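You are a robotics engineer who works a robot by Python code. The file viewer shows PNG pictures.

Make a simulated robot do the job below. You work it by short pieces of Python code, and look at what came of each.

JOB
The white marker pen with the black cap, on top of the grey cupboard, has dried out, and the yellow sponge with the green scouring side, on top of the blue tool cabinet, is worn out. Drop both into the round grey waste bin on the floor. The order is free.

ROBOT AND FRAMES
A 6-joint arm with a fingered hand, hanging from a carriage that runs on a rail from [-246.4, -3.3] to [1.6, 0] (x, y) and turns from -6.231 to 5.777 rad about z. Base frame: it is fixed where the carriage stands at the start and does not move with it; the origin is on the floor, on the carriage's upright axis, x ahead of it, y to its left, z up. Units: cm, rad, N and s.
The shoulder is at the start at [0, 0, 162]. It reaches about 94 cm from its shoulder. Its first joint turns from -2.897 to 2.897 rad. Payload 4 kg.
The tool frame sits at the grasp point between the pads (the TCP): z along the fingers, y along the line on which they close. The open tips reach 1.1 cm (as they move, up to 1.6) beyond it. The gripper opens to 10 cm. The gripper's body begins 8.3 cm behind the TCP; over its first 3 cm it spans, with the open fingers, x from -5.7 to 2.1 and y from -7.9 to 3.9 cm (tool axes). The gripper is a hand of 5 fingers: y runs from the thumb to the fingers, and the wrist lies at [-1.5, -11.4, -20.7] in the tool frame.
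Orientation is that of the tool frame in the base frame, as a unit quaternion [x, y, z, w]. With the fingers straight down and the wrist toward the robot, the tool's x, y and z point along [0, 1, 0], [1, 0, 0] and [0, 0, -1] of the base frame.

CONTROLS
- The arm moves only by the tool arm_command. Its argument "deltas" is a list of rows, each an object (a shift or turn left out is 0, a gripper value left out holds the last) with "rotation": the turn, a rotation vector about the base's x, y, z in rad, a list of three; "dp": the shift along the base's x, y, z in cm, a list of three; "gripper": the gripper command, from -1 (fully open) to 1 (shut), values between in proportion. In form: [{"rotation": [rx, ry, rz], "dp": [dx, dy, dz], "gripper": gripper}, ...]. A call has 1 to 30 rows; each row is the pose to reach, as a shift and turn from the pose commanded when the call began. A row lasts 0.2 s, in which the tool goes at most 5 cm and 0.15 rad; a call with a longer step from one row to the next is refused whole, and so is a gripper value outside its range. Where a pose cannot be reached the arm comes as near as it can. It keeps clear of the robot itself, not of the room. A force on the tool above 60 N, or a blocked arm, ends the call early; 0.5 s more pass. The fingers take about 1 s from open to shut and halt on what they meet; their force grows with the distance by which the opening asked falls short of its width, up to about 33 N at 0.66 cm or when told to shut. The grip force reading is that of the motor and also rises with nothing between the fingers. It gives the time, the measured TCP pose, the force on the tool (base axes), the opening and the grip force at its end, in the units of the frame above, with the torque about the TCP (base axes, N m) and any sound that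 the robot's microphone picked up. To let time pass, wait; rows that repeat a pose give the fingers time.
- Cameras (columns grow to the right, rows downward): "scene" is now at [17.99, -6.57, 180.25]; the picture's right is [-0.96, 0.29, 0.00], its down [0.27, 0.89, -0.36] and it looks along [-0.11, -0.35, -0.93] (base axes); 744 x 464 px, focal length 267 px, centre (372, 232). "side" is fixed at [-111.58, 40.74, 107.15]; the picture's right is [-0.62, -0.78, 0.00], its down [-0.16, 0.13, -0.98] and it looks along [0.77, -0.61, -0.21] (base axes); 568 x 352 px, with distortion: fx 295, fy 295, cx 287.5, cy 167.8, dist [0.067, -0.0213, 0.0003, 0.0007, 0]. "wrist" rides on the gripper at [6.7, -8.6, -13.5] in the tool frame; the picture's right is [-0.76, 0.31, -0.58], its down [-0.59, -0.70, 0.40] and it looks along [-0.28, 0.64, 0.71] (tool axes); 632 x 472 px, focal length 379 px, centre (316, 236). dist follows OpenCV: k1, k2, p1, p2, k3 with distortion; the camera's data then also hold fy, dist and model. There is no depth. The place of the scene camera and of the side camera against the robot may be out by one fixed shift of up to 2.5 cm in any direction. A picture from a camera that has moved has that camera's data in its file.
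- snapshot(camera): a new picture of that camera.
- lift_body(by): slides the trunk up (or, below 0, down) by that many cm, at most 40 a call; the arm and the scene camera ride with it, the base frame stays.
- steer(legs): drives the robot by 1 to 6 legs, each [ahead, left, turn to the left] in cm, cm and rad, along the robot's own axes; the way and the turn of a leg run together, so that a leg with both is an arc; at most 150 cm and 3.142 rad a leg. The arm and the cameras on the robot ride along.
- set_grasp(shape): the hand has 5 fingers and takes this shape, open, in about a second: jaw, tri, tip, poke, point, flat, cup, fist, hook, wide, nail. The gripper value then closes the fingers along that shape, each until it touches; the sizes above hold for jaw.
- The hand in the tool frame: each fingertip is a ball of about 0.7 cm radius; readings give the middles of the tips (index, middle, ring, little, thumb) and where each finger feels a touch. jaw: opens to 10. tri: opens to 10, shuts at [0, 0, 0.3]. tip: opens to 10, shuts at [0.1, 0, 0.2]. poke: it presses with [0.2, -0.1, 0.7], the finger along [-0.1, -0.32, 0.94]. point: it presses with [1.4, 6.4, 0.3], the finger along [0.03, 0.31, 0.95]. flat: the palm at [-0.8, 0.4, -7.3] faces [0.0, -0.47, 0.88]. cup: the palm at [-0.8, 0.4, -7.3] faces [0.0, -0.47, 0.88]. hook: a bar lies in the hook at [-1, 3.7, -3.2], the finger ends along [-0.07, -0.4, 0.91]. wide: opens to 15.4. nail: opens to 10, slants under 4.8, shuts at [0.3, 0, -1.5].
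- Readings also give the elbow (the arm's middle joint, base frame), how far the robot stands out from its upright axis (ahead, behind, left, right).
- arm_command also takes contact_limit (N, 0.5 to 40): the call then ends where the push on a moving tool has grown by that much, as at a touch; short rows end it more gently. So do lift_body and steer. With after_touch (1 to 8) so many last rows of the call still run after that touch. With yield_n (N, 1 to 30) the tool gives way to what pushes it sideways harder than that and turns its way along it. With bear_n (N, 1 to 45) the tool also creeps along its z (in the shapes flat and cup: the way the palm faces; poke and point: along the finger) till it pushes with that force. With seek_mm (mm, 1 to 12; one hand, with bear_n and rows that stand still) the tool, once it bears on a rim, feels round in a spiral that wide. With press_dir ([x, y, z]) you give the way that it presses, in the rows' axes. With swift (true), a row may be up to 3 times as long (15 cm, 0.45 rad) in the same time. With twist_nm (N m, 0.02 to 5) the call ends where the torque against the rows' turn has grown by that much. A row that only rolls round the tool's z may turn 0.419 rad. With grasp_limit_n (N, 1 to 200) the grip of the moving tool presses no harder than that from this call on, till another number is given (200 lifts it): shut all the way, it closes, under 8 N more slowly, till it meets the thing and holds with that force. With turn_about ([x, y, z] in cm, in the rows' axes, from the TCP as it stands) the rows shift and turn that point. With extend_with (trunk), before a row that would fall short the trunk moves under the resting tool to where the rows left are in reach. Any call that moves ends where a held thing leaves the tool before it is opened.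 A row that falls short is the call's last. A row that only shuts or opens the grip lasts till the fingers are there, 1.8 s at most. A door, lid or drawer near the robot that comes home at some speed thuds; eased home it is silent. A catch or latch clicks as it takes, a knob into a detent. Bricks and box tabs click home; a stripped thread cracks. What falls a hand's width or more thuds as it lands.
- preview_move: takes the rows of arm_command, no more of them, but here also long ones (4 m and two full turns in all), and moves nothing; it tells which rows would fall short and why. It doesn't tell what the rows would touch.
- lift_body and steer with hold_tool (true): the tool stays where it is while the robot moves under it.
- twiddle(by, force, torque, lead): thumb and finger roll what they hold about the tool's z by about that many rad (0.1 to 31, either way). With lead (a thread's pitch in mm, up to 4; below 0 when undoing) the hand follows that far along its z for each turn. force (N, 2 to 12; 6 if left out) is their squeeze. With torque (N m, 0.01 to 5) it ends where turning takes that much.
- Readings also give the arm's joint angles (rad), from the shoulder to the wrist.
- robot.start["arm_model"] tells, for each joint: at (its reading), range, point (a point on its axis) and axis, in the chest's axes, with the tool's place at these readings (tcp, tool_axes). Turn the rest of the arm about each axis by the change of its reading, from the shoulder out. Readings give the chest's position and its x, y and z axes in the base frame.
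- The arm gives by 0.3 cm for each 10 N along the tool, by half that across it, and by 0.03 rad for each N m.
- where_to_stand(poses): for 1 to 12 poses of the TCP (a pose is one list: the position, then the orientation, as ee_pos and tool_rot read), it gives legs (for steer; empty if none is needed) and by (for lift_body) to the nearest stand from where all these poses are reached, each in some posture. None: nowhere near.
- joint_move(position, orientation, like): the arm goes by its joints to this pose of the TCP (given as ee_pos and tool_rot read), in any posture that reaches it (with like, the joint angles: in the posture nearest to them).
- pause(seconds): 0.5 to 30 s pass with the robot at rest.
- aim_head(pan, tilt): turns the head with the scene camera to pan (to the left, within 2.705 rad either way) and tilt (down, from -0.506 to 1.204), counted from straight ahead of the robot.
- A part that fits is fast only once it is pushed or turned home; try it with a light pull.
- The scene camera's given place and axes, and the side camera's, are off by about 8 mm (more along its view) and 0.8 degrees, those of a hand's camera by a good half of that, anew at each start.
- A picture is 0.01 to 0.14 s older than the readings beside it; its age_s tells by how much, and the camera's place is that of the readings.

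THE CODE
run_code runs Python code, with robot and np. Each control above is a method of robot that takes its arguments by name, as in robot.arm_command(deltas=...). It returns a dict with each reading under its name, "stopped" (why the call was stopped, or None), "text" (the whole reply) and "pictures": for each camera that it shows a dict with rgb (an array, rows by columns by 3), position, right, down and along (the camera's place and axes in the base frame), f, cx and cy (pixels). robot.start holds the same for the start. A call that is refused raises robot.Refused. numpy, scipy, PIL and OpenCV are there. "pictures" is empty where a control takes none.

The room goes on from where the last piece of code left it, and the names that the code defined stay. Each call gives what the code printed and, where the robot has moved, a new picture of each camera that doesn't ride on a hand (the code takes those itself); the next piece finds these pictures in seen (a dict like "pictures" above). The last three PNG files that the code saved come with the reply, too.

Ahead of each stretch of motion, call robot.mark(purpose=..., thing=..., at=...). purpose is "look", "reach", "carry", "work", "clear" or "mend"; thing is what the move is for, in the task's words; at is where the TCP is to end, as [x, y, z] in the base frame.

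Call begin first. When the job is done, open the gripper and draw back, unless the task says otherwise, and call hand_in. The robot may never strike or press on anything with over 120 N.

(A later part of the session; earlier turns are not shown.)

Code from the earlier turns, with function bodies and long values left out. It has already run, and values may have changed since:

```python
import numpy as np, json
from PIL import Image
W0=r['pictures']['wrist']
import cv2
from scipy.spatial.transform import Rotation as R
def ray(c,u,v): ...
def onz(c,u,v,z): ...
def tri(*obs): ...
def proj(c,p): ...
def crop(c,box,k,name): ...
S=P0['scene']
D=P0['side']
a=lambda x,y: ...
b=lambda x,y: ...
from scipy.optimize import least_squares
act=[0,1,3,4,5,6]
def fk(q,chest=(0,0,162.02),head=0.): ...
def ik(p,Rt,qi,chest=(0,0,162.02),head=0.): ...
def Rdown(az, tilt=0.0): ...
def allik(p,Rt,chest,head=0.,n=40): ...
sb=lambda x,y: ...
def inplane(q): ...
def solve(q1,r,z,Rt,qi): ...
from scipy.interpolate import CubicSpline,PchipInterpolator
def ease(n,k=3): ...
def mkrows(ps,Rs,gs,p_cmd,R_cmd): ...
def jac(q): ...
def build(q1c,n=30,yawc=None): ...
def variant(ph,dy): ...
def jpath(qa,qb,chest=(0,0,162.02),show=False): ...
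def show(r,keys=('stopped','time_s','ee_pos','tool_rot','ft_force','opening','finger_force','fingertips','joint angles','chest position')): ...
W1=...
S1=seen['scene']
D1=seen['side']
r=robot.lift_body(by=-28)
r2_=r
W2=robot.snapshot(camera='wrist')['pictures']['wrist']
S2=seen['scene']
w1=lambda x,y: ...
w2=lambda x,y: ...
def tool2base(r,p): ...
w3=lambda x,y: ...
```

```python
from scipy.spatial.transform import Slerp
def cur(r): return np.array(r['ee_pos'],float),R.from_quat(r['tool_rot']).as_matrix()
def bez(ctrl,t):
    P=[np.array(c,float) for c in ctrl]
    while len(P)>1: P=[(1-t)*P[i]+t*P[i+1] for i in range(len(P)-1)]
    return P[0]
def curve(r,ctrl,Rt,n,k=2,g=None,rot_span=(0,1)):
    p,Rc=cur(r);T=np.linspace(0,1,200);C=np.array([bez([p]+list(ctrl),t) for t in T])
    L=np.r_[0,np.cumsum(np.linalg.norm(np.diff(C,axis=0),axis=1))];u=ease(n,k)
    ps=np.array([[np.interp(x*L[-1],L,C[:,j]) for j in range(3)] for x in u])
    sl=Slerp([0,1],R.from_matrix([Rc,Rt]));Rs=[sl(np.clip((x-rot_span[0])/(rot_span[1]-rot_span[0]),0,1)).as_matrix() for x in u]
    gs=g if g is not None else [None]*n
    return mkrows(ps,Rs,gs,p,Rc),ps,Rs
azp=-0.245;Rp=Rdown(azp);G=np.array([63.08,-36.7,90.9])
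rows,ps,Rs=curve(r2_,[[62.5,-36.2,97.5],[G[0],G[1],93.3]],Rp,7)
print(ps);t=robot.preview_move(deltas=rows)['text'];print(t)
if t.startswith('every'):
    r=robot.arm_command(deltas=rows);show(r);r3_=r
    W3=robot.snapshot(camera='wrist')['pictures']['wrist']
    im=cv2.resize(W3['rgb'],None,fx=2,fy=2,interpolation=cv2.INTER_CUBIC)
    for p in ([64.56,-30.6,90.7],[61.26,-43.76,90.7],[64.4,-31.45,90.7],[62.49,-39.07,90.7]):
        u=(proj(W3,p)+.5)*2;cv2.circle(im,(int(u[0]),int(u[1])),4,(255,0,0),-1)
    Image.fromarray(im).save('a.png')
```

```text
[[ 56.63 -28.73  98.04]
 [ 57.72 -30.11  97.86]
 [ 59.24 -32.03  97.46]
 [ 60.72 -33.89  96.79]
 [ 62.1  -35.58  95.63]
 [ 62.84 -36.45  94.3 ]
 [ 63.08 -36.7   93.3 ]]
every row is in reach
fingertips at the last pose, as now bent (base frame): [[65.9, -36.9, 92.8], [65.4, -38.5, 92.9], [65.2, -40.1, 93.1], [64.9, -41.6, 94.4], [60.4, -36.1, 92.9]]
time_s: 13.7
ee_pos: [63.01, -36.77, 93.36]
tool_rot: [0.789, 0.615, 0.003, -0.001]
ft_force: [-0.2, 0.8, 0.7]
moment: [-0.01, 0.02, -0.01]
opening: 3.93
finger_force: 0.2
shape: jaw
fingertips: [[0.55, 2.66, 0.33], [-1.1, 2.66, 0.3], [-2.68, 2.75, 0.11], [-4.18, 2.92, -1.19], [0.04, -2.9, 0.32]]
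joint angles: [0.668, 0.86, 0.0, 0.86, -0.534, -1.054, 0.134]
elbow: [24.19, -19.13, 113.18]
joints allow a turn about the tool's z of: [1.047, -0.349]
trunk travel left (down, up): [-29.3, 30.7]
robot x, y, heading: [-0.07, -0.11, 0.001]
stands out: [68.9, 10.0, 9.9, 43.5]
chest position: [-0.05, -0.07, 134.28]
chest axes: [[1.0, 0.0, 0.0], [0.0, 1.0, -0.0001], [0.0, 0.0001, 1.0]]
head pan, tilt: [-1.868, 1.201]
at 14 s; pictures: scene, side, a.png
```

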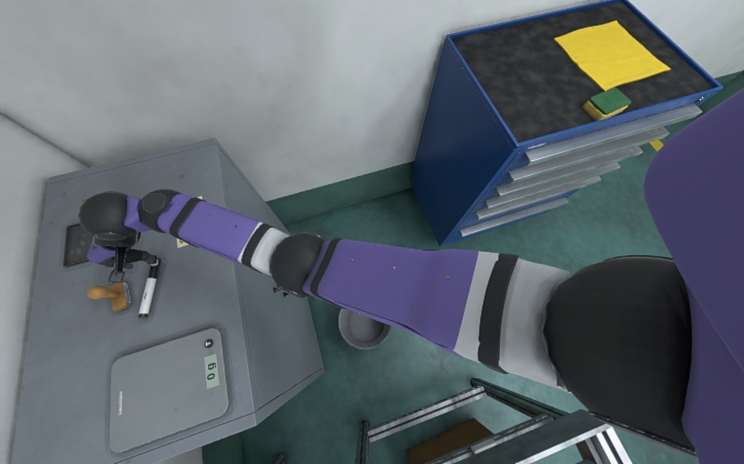

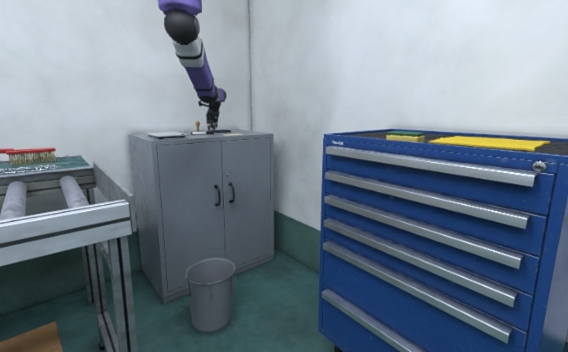

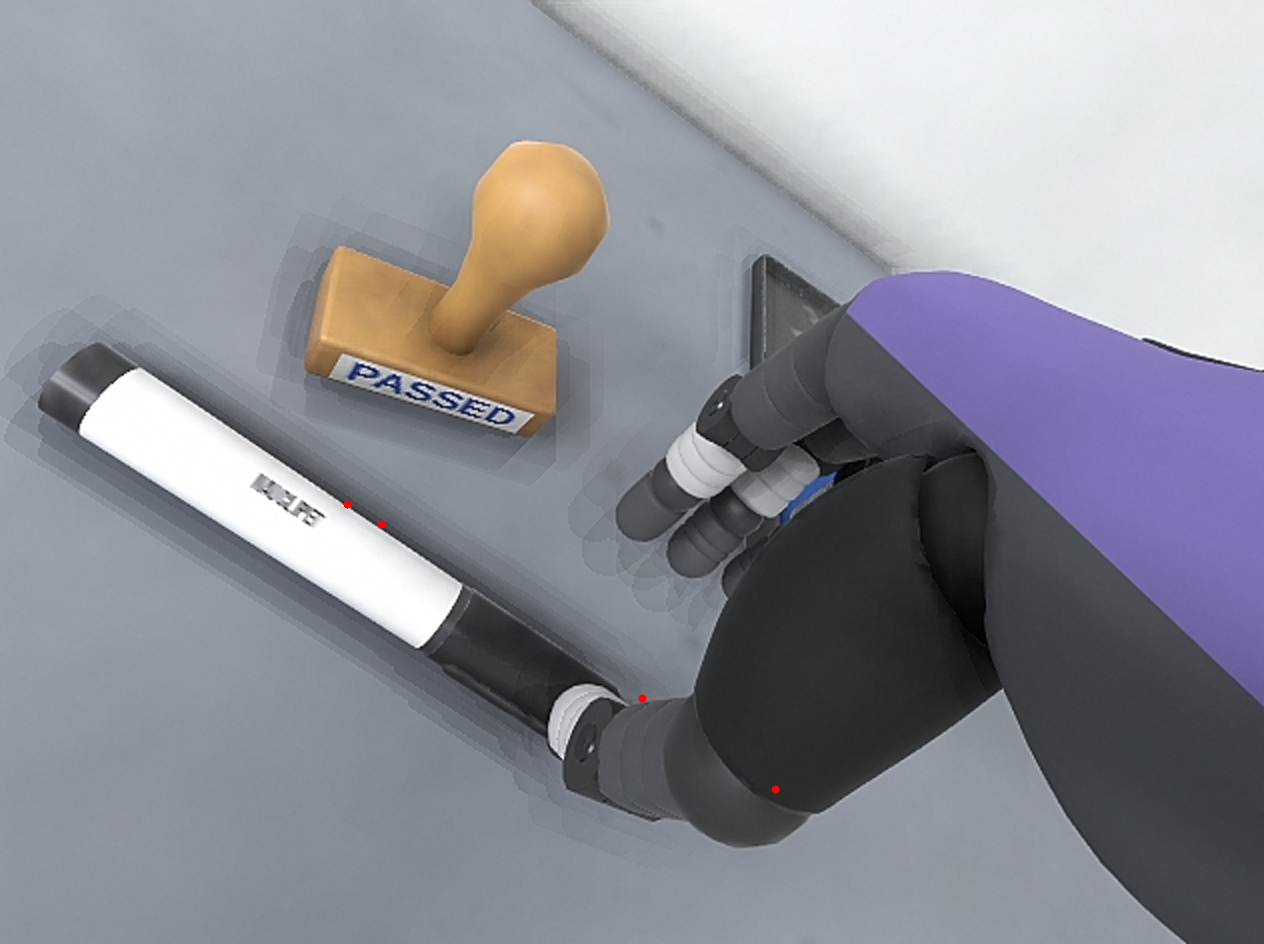

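```python
S3=seen['scene'];D3=seen['side']
w4=lambda x,y:(W3,x/2-.5,y/2-.5)
print('stamp',onz(*w4(343,246),91.75),onz(*w4(556,415),91.72),tri(w4(541,207),w2(660,297),w1(312,267)))
for z in (90.7,):
    e=[onz(*w4(*uv),z) for uv in ((137,368),(80,432),(463,586),(422,648))]
    print((e[0]+e[1])/2,(e[2]+e[3])/2,np.linalg.norm(e[0]-e[1]),np.linalg.norm(e[2]-e[3]))
print({k:v for k,v in W3.items() if k!='rgb'})
A=np.hstack([cv2.resize(c['rgb'][220:340,70:210],None,fx=5,fy=5,interpolation=cv2.INTER_CUBIC) for c in (S2,S3)]);Image.fromarray(A).save('a.png')
A=np.vstack([cv2.resize(c['rgb'][105:145,160:270],None,fx=9,fy=9,interpolation=cv2.INTER_CUBIC) for c in (D,D1,D3)]);Image.fromarray(A).save('b.png')
W3b=robot.snapshot(camera='wrist')['pictures']['wrist'];Image.fromarray(W3b['rgb']).save('c.png')
```

```text
stamp [ 70.47 -28.21  91.75] [ 68.76 -34.64  91.72] (array([ 69.14, -31.24,  96.75]), array([0.17, 0.15, 0.09]))
[ 64.81 -25.67  90.7 ] [ 62.83 -33.41  90.7 ] 1.7892395367740332 1.7895123399804926
{'position': array([ 56.39, -28.24, 106.76]), 'right': array([ 0.11, -0.81,  0.57]), 'down': array([-0.82, -0.4 , -0.4 ]), 'along': array([ 0.56, -0.43, -0.71]), 'f': 379.3, 'cx': 316.0, 'cy': 236.0, 'age_s': 0.112}
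at 14 s; pictures: a.png, b.png, c.png
```

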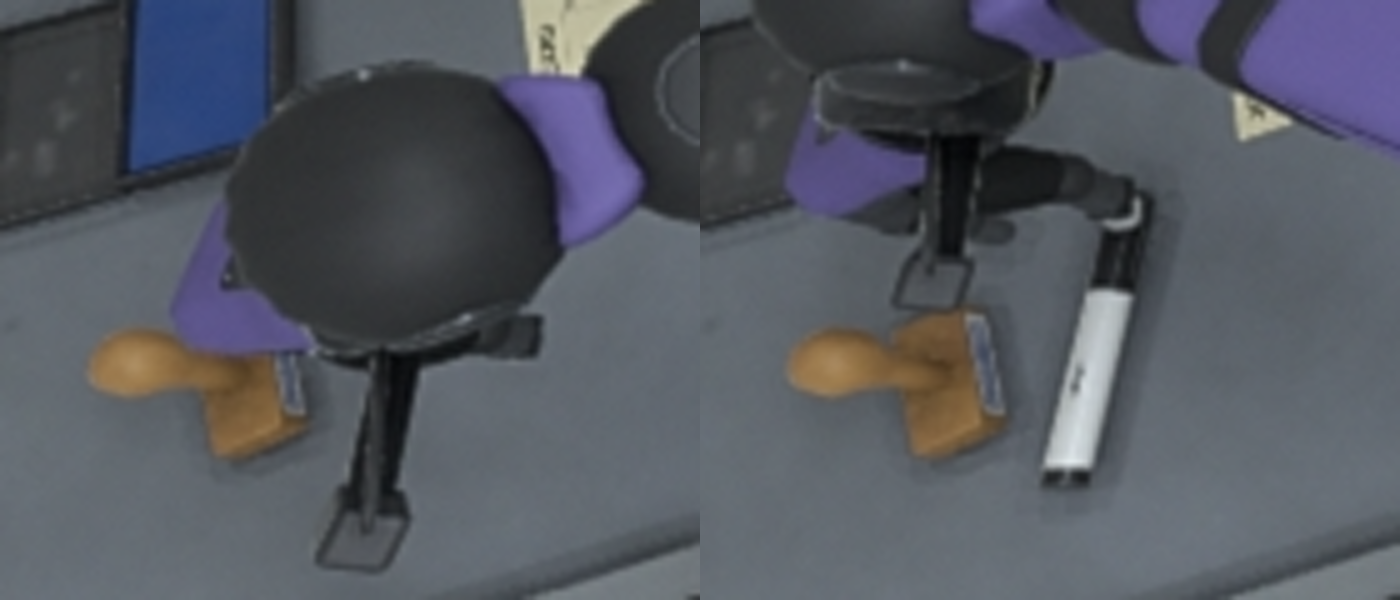

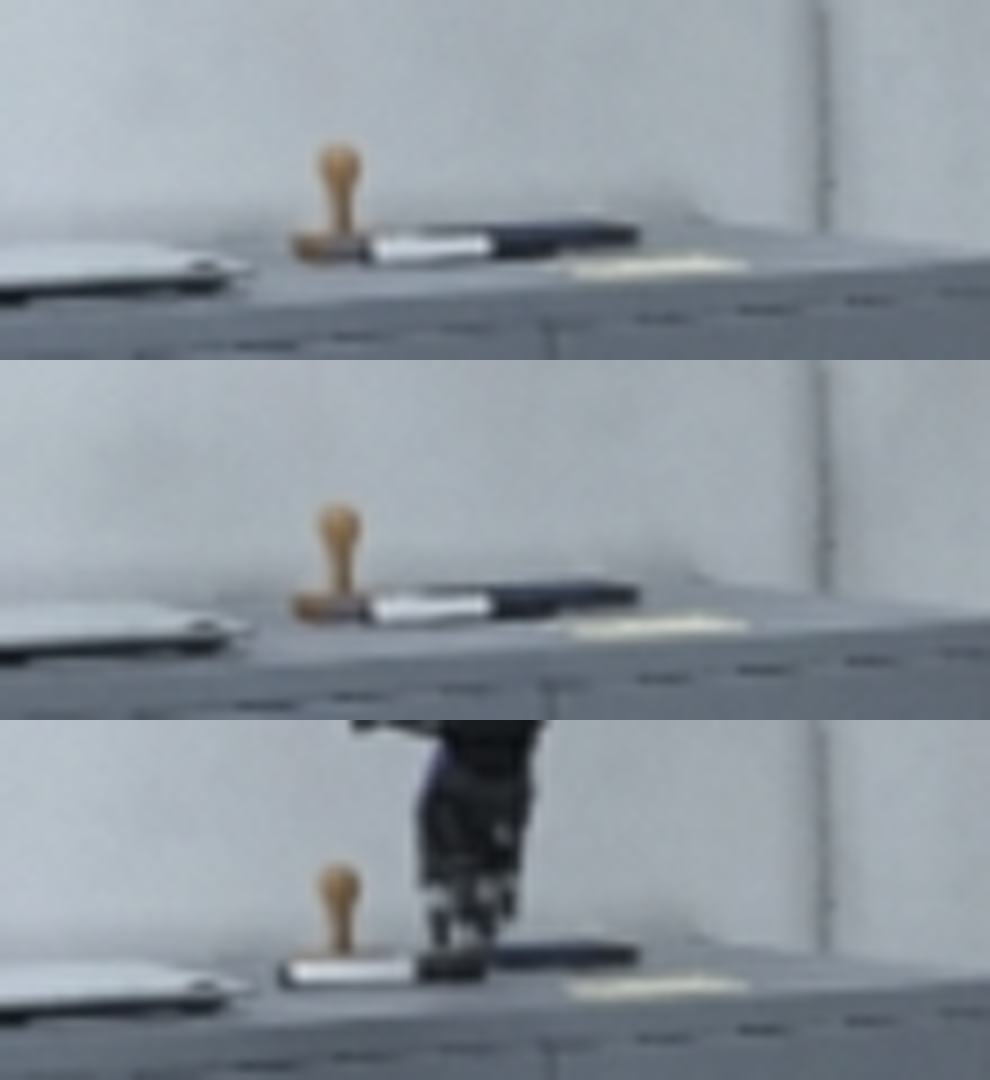

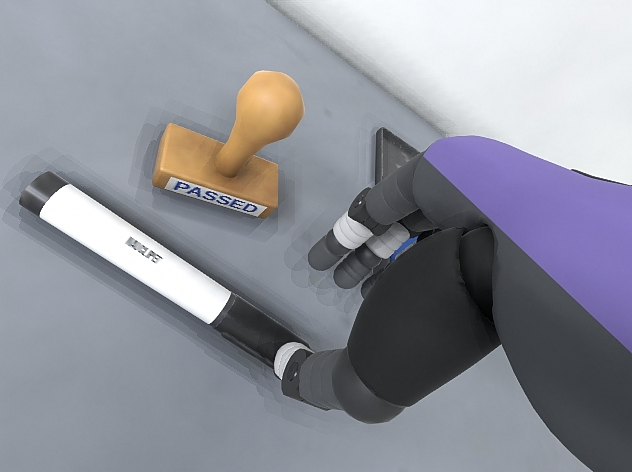

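```python
for nm,o in dict(bl=(w1(114,282),w2(514,324),w4(343,246)),fr=(w1(361,392),w2(650,415),w4(556,415)),bfl=(w1(100,410),w2(505,405),w4(308,371)),bfr=(w2(632,432),w4(531,436))).items(): print(nm,tri(*o),tri(*o[-2:]))
knob=tri(w4(541,207),w2(660,297),w1(312,267))[0]
print('knob r',66/2/379.3*((knob-W3['position'])@W3['along']))
p3,R3=cur(r3_)
def ontoolx(c,r,u,v,x):
    o,d=ray(c,u,v);p,Rm=cur(r);o=Rm.T@(o-p);d=Rm.T@d;return o+d*(x-o[0])/d[0]
for uv in ((630,490),(668,452),(700,412),(735,376),(790,340),(845,304),(880,277),(940,271)):
    print(uv,ontoolx(W3,r3_,*w4(*uv)[1:],0.7),ontoolx(W3,r3_,*w4(*uv)[1:],1.2))
print('joint',ontoolx(W3,r3_,*w4(718,405)[1:],1.4))
zp=90.95
e=[onz(*w4(*uv),zp) for uv in ((137,368),(80,432),(463,586),(422,648))];m1=(e[0]+e[1])/2;m2=(e[2]+e[3])/2
axp=(m1-m2)/np.linalg.norm(m1-m2);azp=np.arctan2(axp[1],axp[0])-np.pi/2;print(m1,m2,azp)
for off in (0.5,1.0,2.0):
    G=m2+axp*off;G[2]=91.1;print(off,G,'knob in tool',Rdown(azp).T@(knob-G),'stamp corners',Rdown(azp).T@(np.array([68.5,-34.6,91.9])-G),Rdown(azp).T@(np.array([67.45,-28.7,91.9])-G))
crop(W3,(190,270,330,400),7,'a.png')
```

```text
bl (array([ 70.  , -28.15,  91.95]), array([0.09, 0.13, 0.21])) (array([ 70.36, -28.24,  91.65]), array([0.15, 0.15]))
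fr (array([ 68.35, -34.53,  91.94]), array([0.1 , 0.12, 0.18])) (array([ 68.64, -34.68,  91.66]), array([0.13, 0.13]))
bfl (array([ 67.35, -28.7 ,  90.44]), array([0.11, 0.11, 0.19])) (array([ 67.64, -28.76,  90.14]), array([0.12, 0.12]))
bfr (array([ 68.45, -34.56,  90.55]), array([0.17, 0.17])) (array([ 68.45, -34.56,  90.55]), array([0.17, 0.17]))
knob r 1.3494496636613171
(630, 490) [0.7  4.4  1.51] [1.2  3.34 0.27]
(668, 452) [0.7  5.06 0.12] [ 1.2   3.94 -1.  ]
(700, 412) [ 0.7   6.02 -0.82] [ 1.2   4.82 -1.86]
(735, 376) [ 0.7   6.63 -1.99] [ 1.2   5.38 -2.94]
(790, 340) [ 0.7   6.42 -3.99] [ 1.2   5.19 -4.77]
(845, 304) [ 0.7   6.24 -5.7 ] [ 1.2   5.02 -6.34]
(880, 277) [ 0.7   6.33 -6.64] [ 1.2  5.1 -7.2]
(940, 271) [ 0.7   4.86 -8.18] [ 1.2   3.75 -8.61]
joint [ 1.4   4.07 -3.02]
[ 64.68 -25.71  90.95] [ 62.73 -33.32  90.95] -0.2505526416651369
0.5 [ 62.85 -32.84  91.1 ] knob in tool [ 3.11  5.7  -5.65] stamp corners [-0.3   5.91 -0.8 ] [ 5.15  3.43 -0.8 ]
1.0 [ 62.98 -32.36  91.1 ] knob in tool [ 2.61  5.7  -5.65] stamp corners [-0.8   5.91 -0.8 ] [ 4.65  3.43 -0.8 ]
2.0 [ 63.22 -31.39  91.1 ] knob in tool [ 1.61  5.7  -5.65] stamp corners [-1.8   5.91 -0.8 ] [ 3.65  3.43 -0.8 ]
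at 14 s; pictures: a.png
```

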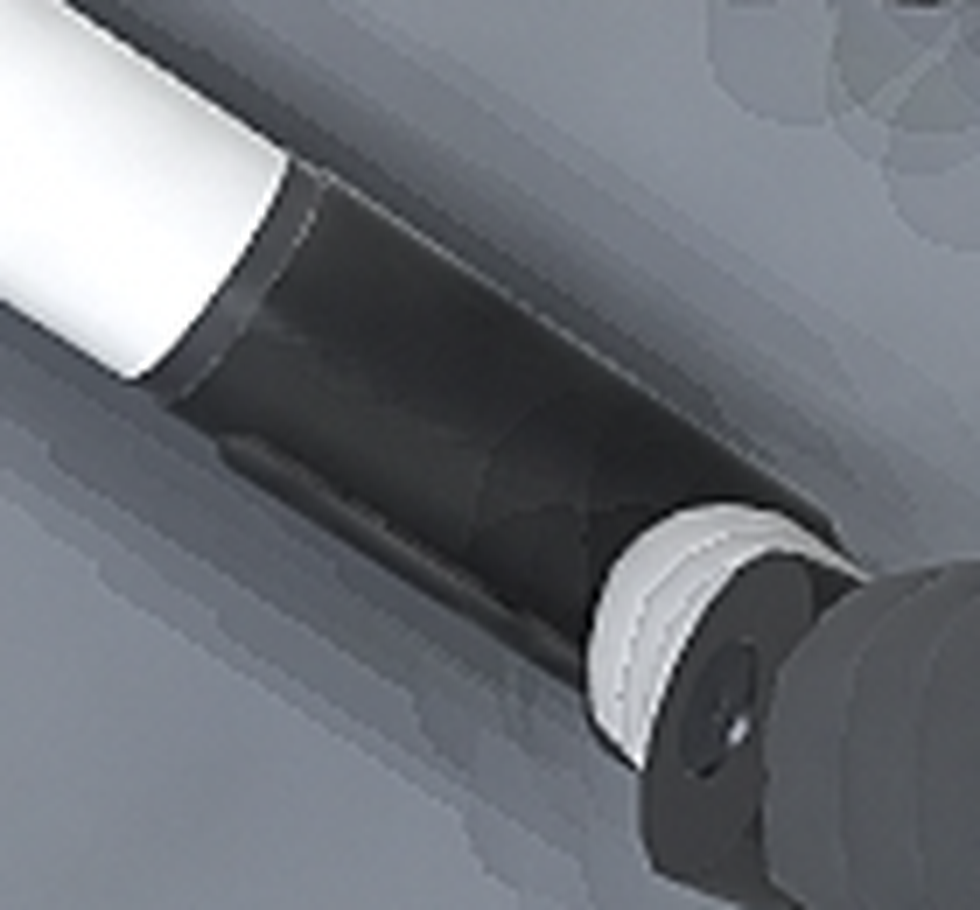

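```python
Rp=Rdown(azp,0.03);G=m2+axp*0.0-0.05*Rp[:,1];G[2]=90.75
robot.mark(purpose='reach',thing='white marker pen with the black cap',at=[float(G[0]),float(G[1]),91.1])
rows,ps,Rs=curve(r3_,[[G[0],G[1]-0.3,93.4],[G[0],G[1],93.2],G],Rp,12,k=1,g=[0.28,0.36]+[None]*10,rot_span=(0,0.5))
print(ps)
r=robot.arm_command(deltas=rows,contact_limit=2.5);show(r);r4_=r
W4=robot.snapshot(camera='wrist')['pictures']['wrist'];crop(W4,(100,40,500,440),3,'a.png')
```

```text
[[ 62.98 -36.48  93.36]
 [ 62.93 -36.01  93.36]
 [ 62.88 -35.53  93.35]
 [ 62.83 -35.05  93.33]
 [ 62.79 -34.58  93.27]
 [ 62.74 -34.12  93.14]
 [ 62.71 -33.73  92.87]
 [ 62.69 -33.48  92.46]
 [ 62.68 -33.37  92.  ]
 [ 62.68 -33.33  91.52]
 [ 62.68 -33.31  91.04]
 [ 62.68 -33.31  90.75]]
time_s: 16.6
ee_pos: [62.68, -33.21, 91.34]
tool_rot: [0.791, 0.612, 0.007, 0.012]
ft_force: [0.2, -0.3, 1.5]
moment: [0.03, 0.0, 0.02]
opening: 3.2
finger_force: 0.0
shape: jaw
fingertips: [[0.54, 2.37, 0.43], [-1.13, 2.27, 0.48], [-2.68, 2.44, 0.14], [-4.22, 2.5, -1.22], [-0.03, -2.4, 0.26]]
touch: [-, -, -, -, [0.39, -2.66, 1.19]]
joint angles: [0.614, 0.731, 0.0, 1.033, -0.469, -1.075, 0.131]
elbow: [22.4, -15.92, 109.25]
joints allow a turn about the tool's z of: [1.222, -0.524]
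trunk travel left (down, up): [-29.6, 30.4]
robot x, y, heading: [-0.07, -0.11, 0.001]
stands out: [68.1, 10.0, 9.9, 39.7]
chest position: [-0.05, -0.06, 134.27]
chest axes: [[1.0, 0.0, 0.0], [0.0, 1.0, 0.0], [0.0, 0.0, 1.0]]
head pan, tilt: [-1.868, 1.201]
stopped in row 12: the force on the tool changed by as much as was asked; the commanded pose now lies on the row's line, as far along as the tool got
at 17 s; pictures: scene, side, a.png
```

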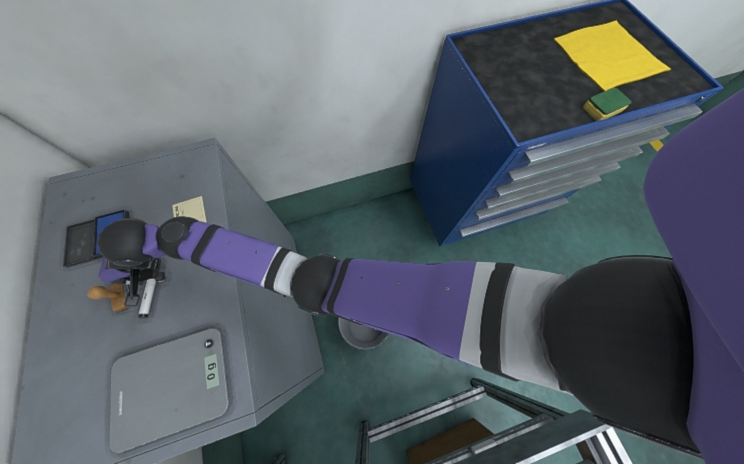

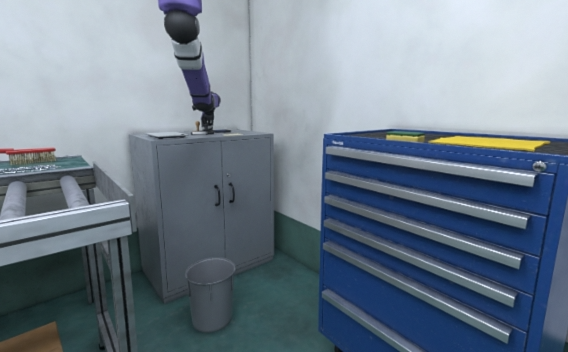

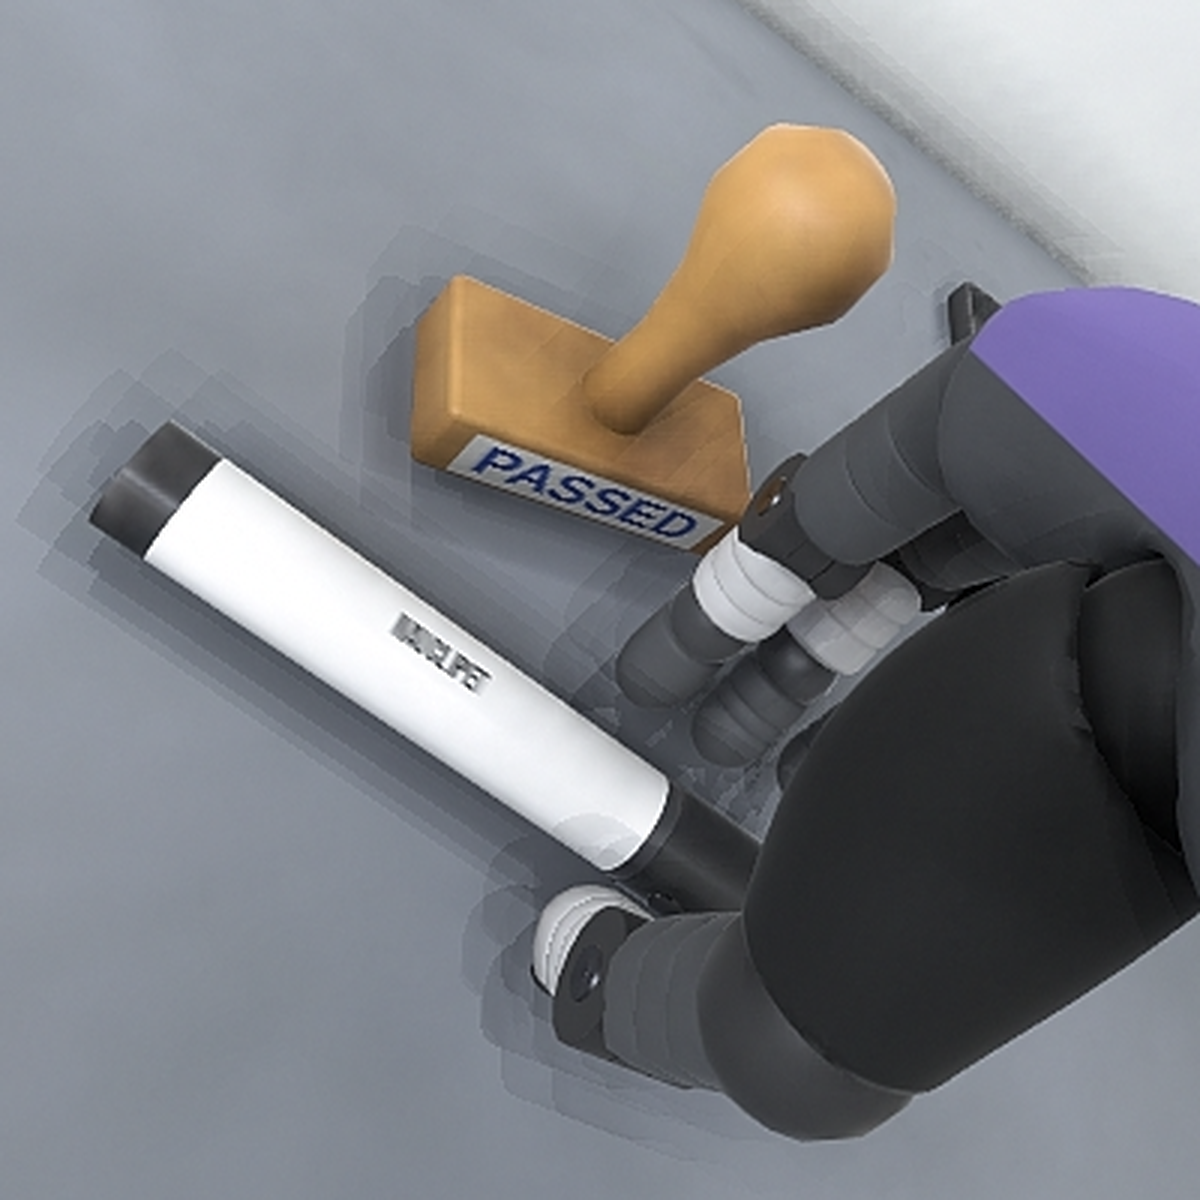

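```python
r=robot.arm_command(deltas=[{'dp':[0,0,0.05],'gripper':0.6},{'dp':[0,0,0.05],'gripper':1.0}],grasp_limit_n=10);show(r);r5_=r
W5=robot.snapshot(camera='wrist')['pictures']['wrist'];crop(W5,(100,40,500,440),3,'a.png')
```

```text
time_s: 18.0
ee_pos: [62.67, -33.5, 91.49]
tool_rot: [0.791, 0.612, 0.007, 0.013]
ft_force: [0.6, 0.4, 0.1]
moment: [0.0, 0.0, 0.01]
opening: 1.85
finger_force: 9.8
shape: jaw
fingertips: [[0.53, 1.27, 0.29], [-1.03, 1.46, 0.31], [-2.74, 1.3, 0.01], [-4.32, 1.24, -1.14], [0.13, -1.41, 0.11]]
touch: [[0.6, 0.78, 0.43], [-1.07, 0.93, 0.38], [-2.64, 0.78, 0.18], -, [-0.03, -0.78, 0.34]]
joint angles: [0.618, 0.733, 0.0, 1.033, -0.473, -1.075, 0.133]
elbow: [22.8, -15.9, 109.03]
joints allow a turn about the tool's z of: [1.222, -0.524]
trunk travel left (down, up): [-29.6, 30.4]
robot x, y, heading: [-0.07, -0.11, 0.001]
stands out: [67.6, 10.0, 9.9, 39.8]
chest position: [-0.05, -0.06, 134.28]
chest axes: [[1.0, 0.0, 0.0], [0.0, 1.0, 0.0], [0.0, 0.0, 1.0]]
head pan, tilt: [-1.868, 1.201]
at 18 s; pictures: scene, side, a.png
```

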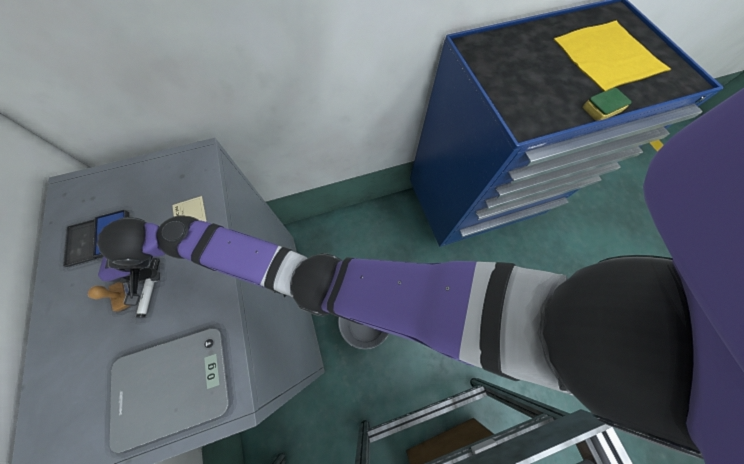

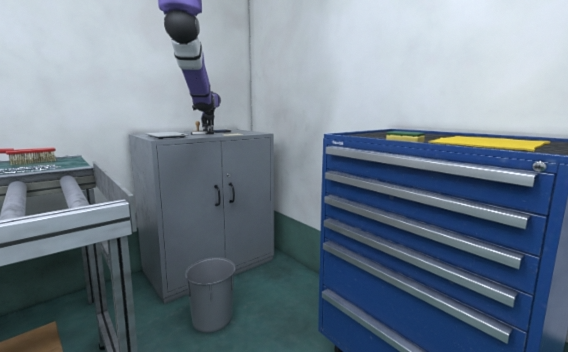

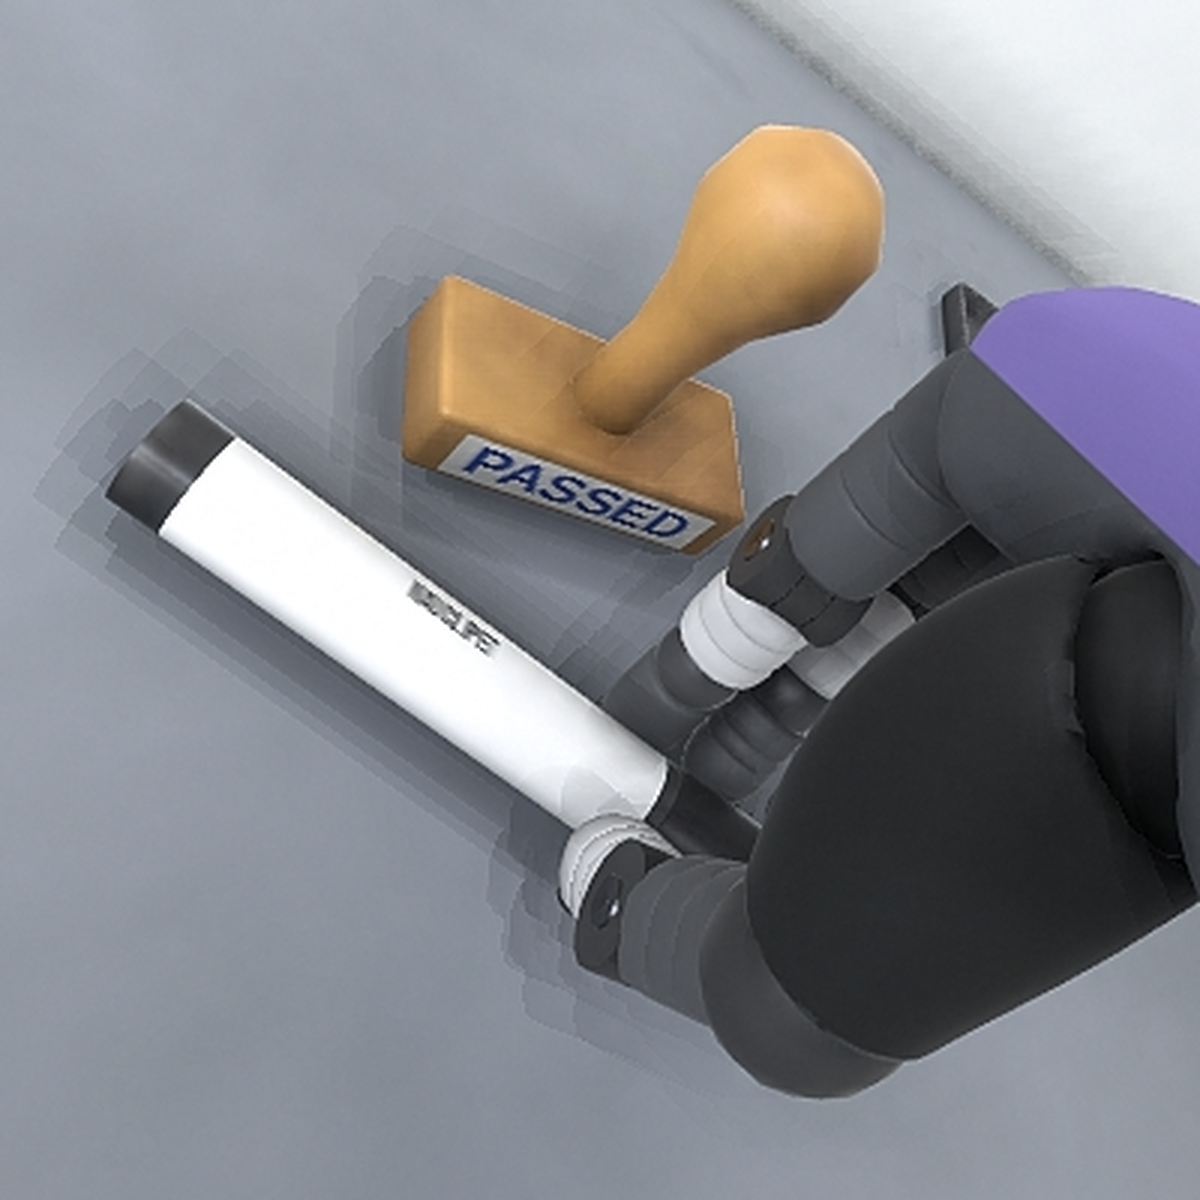

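```python
def circ(c,r,z,n=60): return np.array([[c[0]+r*np.cos(t),c[1]+r*np.sin(t),z] for t in np.linspace(0,2*np.pi,n)])
rim=[a(1024,523),a(936,615),a(1030,708),a(1113,612),a(962,550),a(1088,548),a(963,680),a(1090,680),
     b(557,826),b(706,800),b(640,773),b(620,853),b(585,788),b(680,835),
     (W0,67.5,183),(W0,179.5,200),(W0,115,148),(W0,132,237.5),(W0,85,218),(W0,160,163)]
def res(x): return [np.linalg.norm(onz(*o,x[3])[:2]-x[:2])-x[2] for o in rim]
f=least_squares(res,[19,-13,12,25]);print(f.x,np.array(res(f.x)))
BIN=f.x
ims=[]
for c,box,k in ((S,(335,290,400,355),7),(W0,(55,140,190,275),3),(D,(175,250,245,320),6),(S3,(330,290,395,355),7)):
    im=cv2.resize(c['rgb'][box[1]:box[3],box[0]:box[2]],(450,450),interpolation=cv2.INTER_CUBIC);k=450/(box[2]-box[0])
    for p in circ(BIN,BIN[2],BIN[3],30):
        u=(proj(c,p)+.5-box[:2])*k;cv2.circle(im,(int(u[0]),int(u[1])),2,(255,0,0),-1)
    ims.append(im)
Image.fromarray(np.vstack([np.hstack(ims[:2]),np.hstack(ims[2:])])).save('a.png')
crop(S2,(570,70,650,130),12,'b.png')
```

```text
[ 18.86 -13.73  12.09  25.94] [ 0.07  0.56 -0.26 -0.53  0.52 -0.08 -0.   -0.31  0.4  -0.64  0.16  0.1
  0.73 -0.49  0.56 -0.52 -0.79  0.68  0.65 -0.79]
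at 18 s; pictures: a.png, b.png
```

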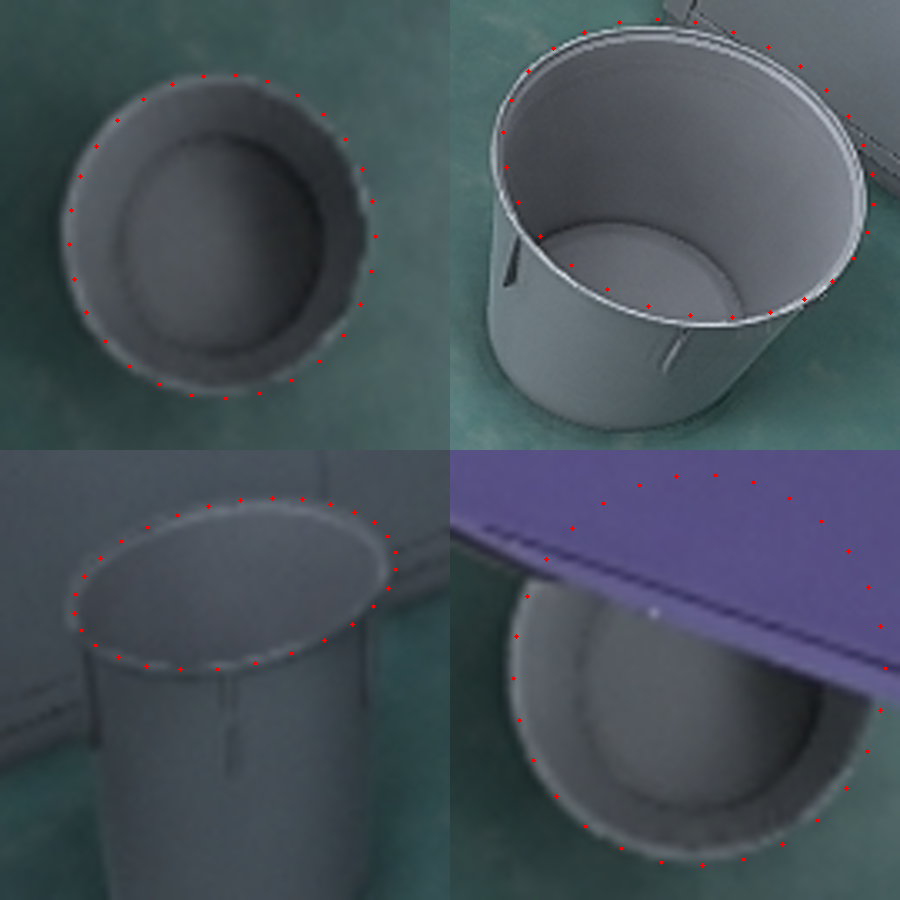

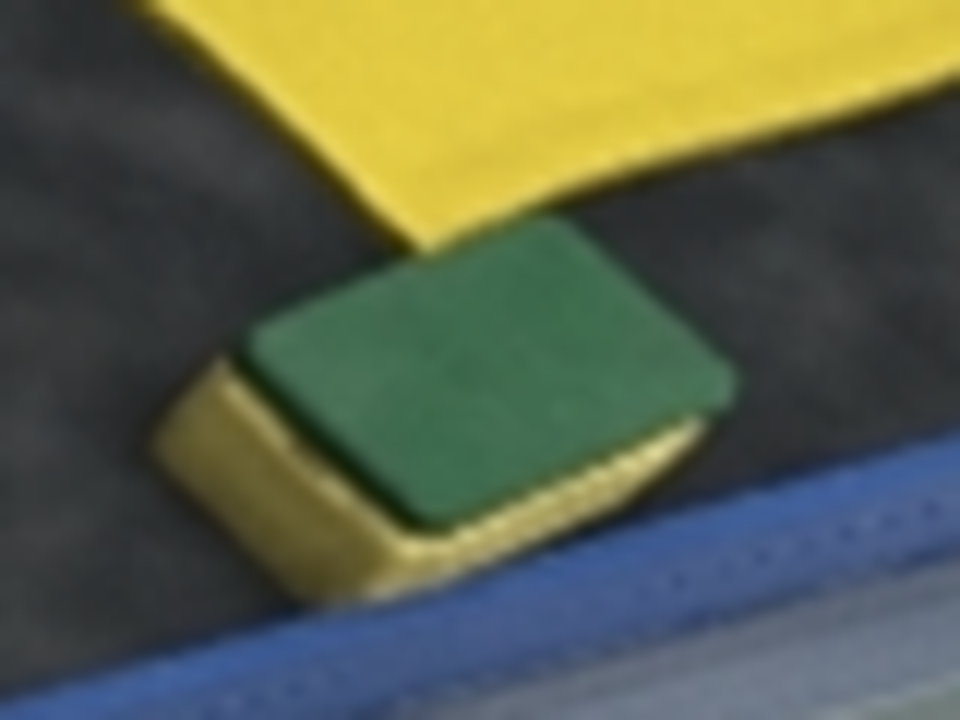

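```python
s1=lambda x,y:(S1,510+x/12-.5,135+y/12-.5);s2=lambda x,y:(S2,570+x/12-.5,70+y/12-.5)
SP=[tri(s1(*u),s2(*v),sb(*w)) for u,v,w in (((402,455),(425,528),(459,137)),((645,338),(748,385),(645,141)),((512,195),(552,208),(690,137)),((272,303),(243,340),(505,126)))]
for x in SP: print(x)
def follow(r,ps,Rs,chest=None,every=2):
    q=np.array(r['joint angles']) if isinstance(r,dict) else r
    chest=r['chest position'] if chest is None else chest
    for i,(p,Rt) in enumerate(zip(ps,Rs)):
        qn,e=ik(p,Rt,q,chest);d=np.abs(qn-q).max();q=qn
        if i%every==0 or i==len(ps)-1: print(i+1,p,q[act],'e%.2f dq%.2f'%(e,d),'elb',fk(q,chest)[2][3].round(0))
    return q
def spline_path(r,wps,n,k=3,first=None):
    # wps: (x,y,z,heading,tilt)
    p,Rc=cur(r);h=np.arctan2(Rc[1,0],Rc[0,0])-np.pi/2;tl=np.arcsin(Rc[2,1])
    h=h+2*np.pi*np.round((wps[0][3]-h)/(2*np.pi))
    Wp=np.array([[*p,h,tl]]+list(wps),float);d=np.r_[0,np.cumsum(np.linalg.norm(np.diff(Wp[:,:3],axis=0),axis=1))]
    f=PchipInterpolator(d,Wp);T=np.linspace(0,d[-1],400);C=f(T)
    L=np.r_[0,np.cumsum(np.linalg.norm(np.diff(C[:,:3],axis=0),axis=1))]
    w=np.ones(n)
    for i in range(k): w[n-1-i]=(i+1.5)/(k+1.5)
    if first is None:
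        for i in range(k): w[i]=(i+1.5)/(k+1.5)
    else: w[:len(first)]=first
    V=f(np.interp(np.cumsum(w)/w.sum()*L[-1],L,T))
    ps=V[:,:3];Rs=[Rdown(v[3],v[4]) for v in V]
    print('len %.1f maxstep %.2f'%(L[-1],np.linalg.norm(np.diff(np.r_[[p],ps],axis=0),axis=1).max()))
    return ps,Rs
hb=-0.45;drop=np.array([18.7,-13.5,0])-1.85*Rdown(hb)[:,0];print(drop)
ps,Rs=spline_path(r5_,[(62.3,-33.45,94,-0.26,0.04),(57,-32,97.5,-0.35,0.1),(43,-27,96,-0.45,0.12),(28,-20,84,-0.45,0.03),(19.5,-16,66,hb,0),(drop[0],drop[1],52,hb,0)],23,first=[.2,.3,.45,.65,.85])
qe=follow(r5_,ps,Rs,every=1)
rows=mkrows(ps,Rs,[None]*len(ps),*cur(r5_));print(robot.preview_move(deltas=rows)['text'])
```

```text
(array([-57.2 , -41.17,  98.21]), array([0.16, 0.33, 0.49]))
(array([-66.33, -42.59,  98.45]), array([0.23, 0.39, 0.59]))
(array([-65.46, -48.56,  98.29]), array([0.27, 0.3 , 0.52]))
(array([-56.12, -47.04,  98.41]), array([0.22, 0.3 , 0.46]))
[ 17.9  -15.17   0.  ]
len 79.7 maxstep 4.17
1 [ 62.63 -33.49  92.32] [ 0.63  0.74  1.05 -0.51 -1.09  0.17] e0.00 dq0.04 elb [ 23. -16. 109.]
2 [ 62.42 -33.47  93.56] [ 0.63  0.74  1.09 -0.56 -1.12  0.21] e0.00 dq0.04 elb [ 22. -17. 109.]
3 [ 61.56 -33.28  95.18] [ 0.65  0.72  1.18 -0.63 -1.16  0.3 ] e0.00 dq0.09 elb [ 22. -16. 109.]
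4 [ 59.45 -32.71  96.77] [ 0.67  0.66  1.34 -0.73 -1.22  0.43] e0.00 dq0.16 elb [ 20. -16. 107.]
5 [ 56.17 -31.75  97.49] [ 0.7   0.58  1.52 -0.87 -1.27  0.6 ] e0.00 dq0.18 elb [ 18. -15. 105.]
6 [ 52.21 -30.44  97.28] [ 0.74  0.5   1.67 -1.09 -1.31  0.82] e0.00 dq0.22 elb [ 15. -14. 103.]
7 [ 48.3  -29.05  96.86] [ 0.79  0.44  1.81 -1.37 -1.32  1.1 ] e0.00 dq0.28 elb [ 14. -14. 102.]
8 [ 44.44 -27.58  96.27] [ 0.83  0.35  1.94 -1.48 -1.31  1.2 ] e0.71 dq0.14 elb [ 11. -12. 101.]
9 [ 40.71 -26.03  95.29] [ 0.87  0.23  2.07 -1.48 -1.29  1.17] e1.42 dq0.12 elb [ 8. -9. 99.]
10 [ 37.33 -24.5   93.4 ] [ 0.92  0.12  2.15 -1.48 -1.26  1.13] e1.48 dq0.11 elb [ 5. -7. 98.]
11 [ 34.27 -23.05  90.96] [ 0.97  0.02  2.19 -1.48 -1.24  1.07] e1.04 dq0.10 elb [ 3. -4. 97.]
12 [ 31.48 -21.68  88.18] [ 1.03 -0.06  2.21 -1.48 -1.21  1.01] e0.22 dq0.08 elb [ 1. -1. 97.]
13 [ 28.9  -20.43  85.16] [ 1.07 -0.21  2.21 -1.21 -1.17  0.68] e0.00 dq0.33 elb [-2.  3. 97.]
14 [ 26.52 -19.31  81.92] [ 1.09 -0.34  2.18 -0.94 -1.1   0.36] e0.00 dq0.32 elb [-4.  8. 98.]
15 [ 24.37 -18.31  78.48] [ 1.12 -0.43  2.12 -0.79 -1.    0.14] e0.00 dq0.21 elb [-5. 11. 99.]
16 [ 22.49 -17.43  74.87] [ 1.16 -0.48  2.04 -0.7  -0.91 -0.01] e0.00 dq0.16 elb [ -6.  13. 100.]
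17 [ 20.91 -16.68  71.08] [ 1.21 -0.5   1.93 -0.65 -0.81 -0.14] e0.00 dq0.13 elb [ -5.  14. 100.]
18 [ 19.73 -16.12  67.12] [ 1.25 -0.5   1.8  -0.61 -0.71 -0.26] e0.00 dq0.13 elb [ -5.  14. 100.]
19 [ 18.97 -15.73  63.04] [ 1.27 -0.48  1.64 -0.57 -0.61 -0.36] e0.00 dq0.16 elb [ -4.  13. 100.]
20 [ 18.36 -15.42  58.93] [ 1.3  -0.43  1.47 -0.54 -0.51 -0.45] e0.00 dq0.18 elb [-3. 12. 99.]
21 [ 18.04 -15.25  55.7 ] [ 1.31 -0.38  1.31 -0.52 -0.42 -0.52] e0.00 dq0.16 elb [-3. 10. 98.]
22 [ 17.92 -15.18  53.39] [ 1.31 -0.33  1.18 -0.5  -0.34 -0.56] e0.00 dq0.13 elb [-2.  8. 98.]
23 [ 17.9  -15.17  52.  ] [ 1.3  -0.29  1.09 -0.49 -0.3  -0.58] e0.00 dq0.09 elb [-2.  7. 98.]
would fall short: row 8, 9, 10, 11 (row 8: joint 4 at its end (1 is at the shoulder); short by 1.2 cm and 0.0 rad; another posture of the arm reaches the last pose; with extend_with the robot looks for a place from which the rows are in reach)
fingertips at the last pose, as now bent (base frame): [[19.4, -15.1, 51.6], [18.8, -16.6, 51.6], [18.0, -18.0, 51.9], [17.3, -19.4, 53.1], [16.8, -14.3, 51.8]]
at 18 s; pictures: scene, side
```

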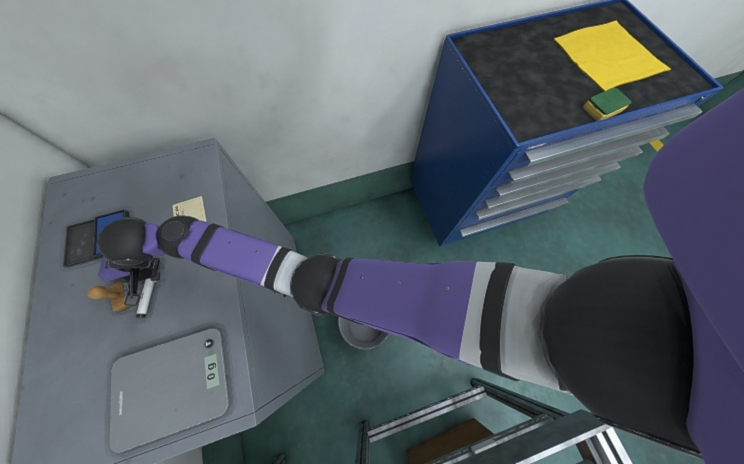

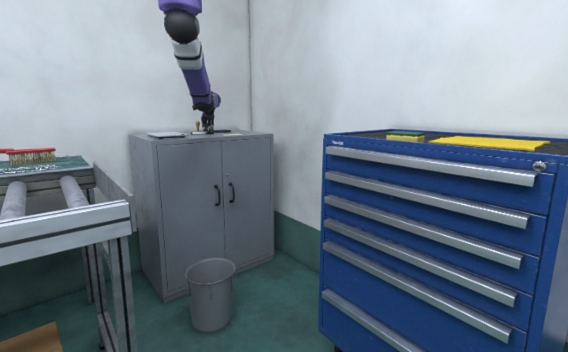

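```python
ps,Rs=spline_path(r5_,[(62.3,-33.45,94,-0.26,0.04),(57,-31,97.3,-0.38,0.1),(43,-24.5,96,-0.49,0.12),(28,-18.5,84,-0.49,0.03),(19.5,-15.7,66,hb,0),(drop[0],drop[1],52,hb,0)],23,first=[.2,.3,.45,.65,.85])
qe=follow(r5_,ps,Rs,every=2)
rows=mkrows(ps,Rs,[None]*len(ps),*cur(r5_));t=robot.preview_move(deltas=rows)['text'];print(t)
if t.startswith('every'):
    robot.mark(purpose='carry',thing='white marker pen with the black cap',at=[float(drop[0]),float(drop[1]),29.])
    r=robot.arm_command(deltas=rows);show(r);r6_=r
    W6=robot.snapshot(camera='wrist')['pictures']['wrist'];im=cv2.resize(W6['rgb'],None,fx=2,fy=2,interpolation=cv2.INTER_CUBIC)
    for p in circ((18.7,-13.5),12,26):
        u=(proj(W6,p)+.5)*2;cv2.circle(im,(int(u[0]),int(u[1])),3,(255,0,0),-1)
    Image.fromarray(im).save('a.png')
```

```text
len 80.0 maxstep 4.18
1 [ 62.63 -33.49  92.33] [ 0.63  0.74  1.05 -0.51 -1.09  0.17] e0.00 dq0.04 elb [ 23. -16. 109.]
3 [ 61.54 -33.16  95.15] [ 0.64  0.71  1.19 -0.62 -1.16  0.29] e0.00 dq0.10 elb [ 22. -16. 109.]
5 [ 56.36 -30.7   97.3 ] [ 0.66  0.54  1.56 -0.76 -1.3   0.53] e0.00 dq0.19 elb [ 18. -14. 104.]
7 [ 48.81 -27.13  96.81] [ 0.73  0.41  1.85 -1.27 -1.38  1.07] e0.00 dq0.33 elb [ 13. -12. 102.]
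9 [ 41.27 -23.77  95.54] [ 0.8   0.21  2.11 -1.48 -1.36  1.25] e1.27 dq0.13 elb [ 8. -8. 99.]
11 [ 34.65 -21.03  91.31] [ 0.9   0.    2.24 -1.48 -1.3   1.16] e0.77 dq0.10 elb [ 2. -3. 97.]
13 [ 29.11 -18.9   85.43] [ 0.96 -0.28  2.25 -0.93 -1.21  0.52] e0.00 dq0.50 elb [-4.  5. 98.]
15 [ 24.48 -17.3   78.66] [ 1.02 -0.46  2.15 -0.63 -1.    0.11] e0.00 dq0.15 elb [-7. 11. 99.]
17 [ 20.94 -16.16  71.17] [ 1.18 -0.52  1.94 -0.61 -0.8  -0.14] e0.00 dq0.12 elb [ -6.  14. 100.]
19 [ 18.98 -15.53  63.08] [ 1.27 -0.48  1.65 -0.56 -0.61 -0.36] e0.00 dq0.16 elb [ -4.  13. 100.]
21 [ 18.04 -15.21  55.71] [ 1.31 -0.38  1.31 -0.52 -0.42 -0.52] e0.00 dq0.16 elb [-3. 10. 98.]
23 [ 17.9  -15.17  52.  ] [ 1.3  -0.29  1.09 -0.49 -0.3  -0.58] e0.00 dq0.09 elb [-2.  7. 98.]
would fall short: row 8, 9, 10, 11 (row 8: joint 4 at its end (1 is at the shoulder); short by 1.1 cm and 0.0 rad; another posture of the arm reaches the last pose; with extend_with the robot looks for a place from which the rows are in reach)
fingertips at the last pose, as now bent (base frame): [[19.4, -15.1, 51.6], [18.8, -16.6, 51.6], [18.0, -18.0, 51.9], [17.3, -19.4, 53.1], [16.8, -14.3, 51.8]]
at 18 s; pictures: scene, side
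```

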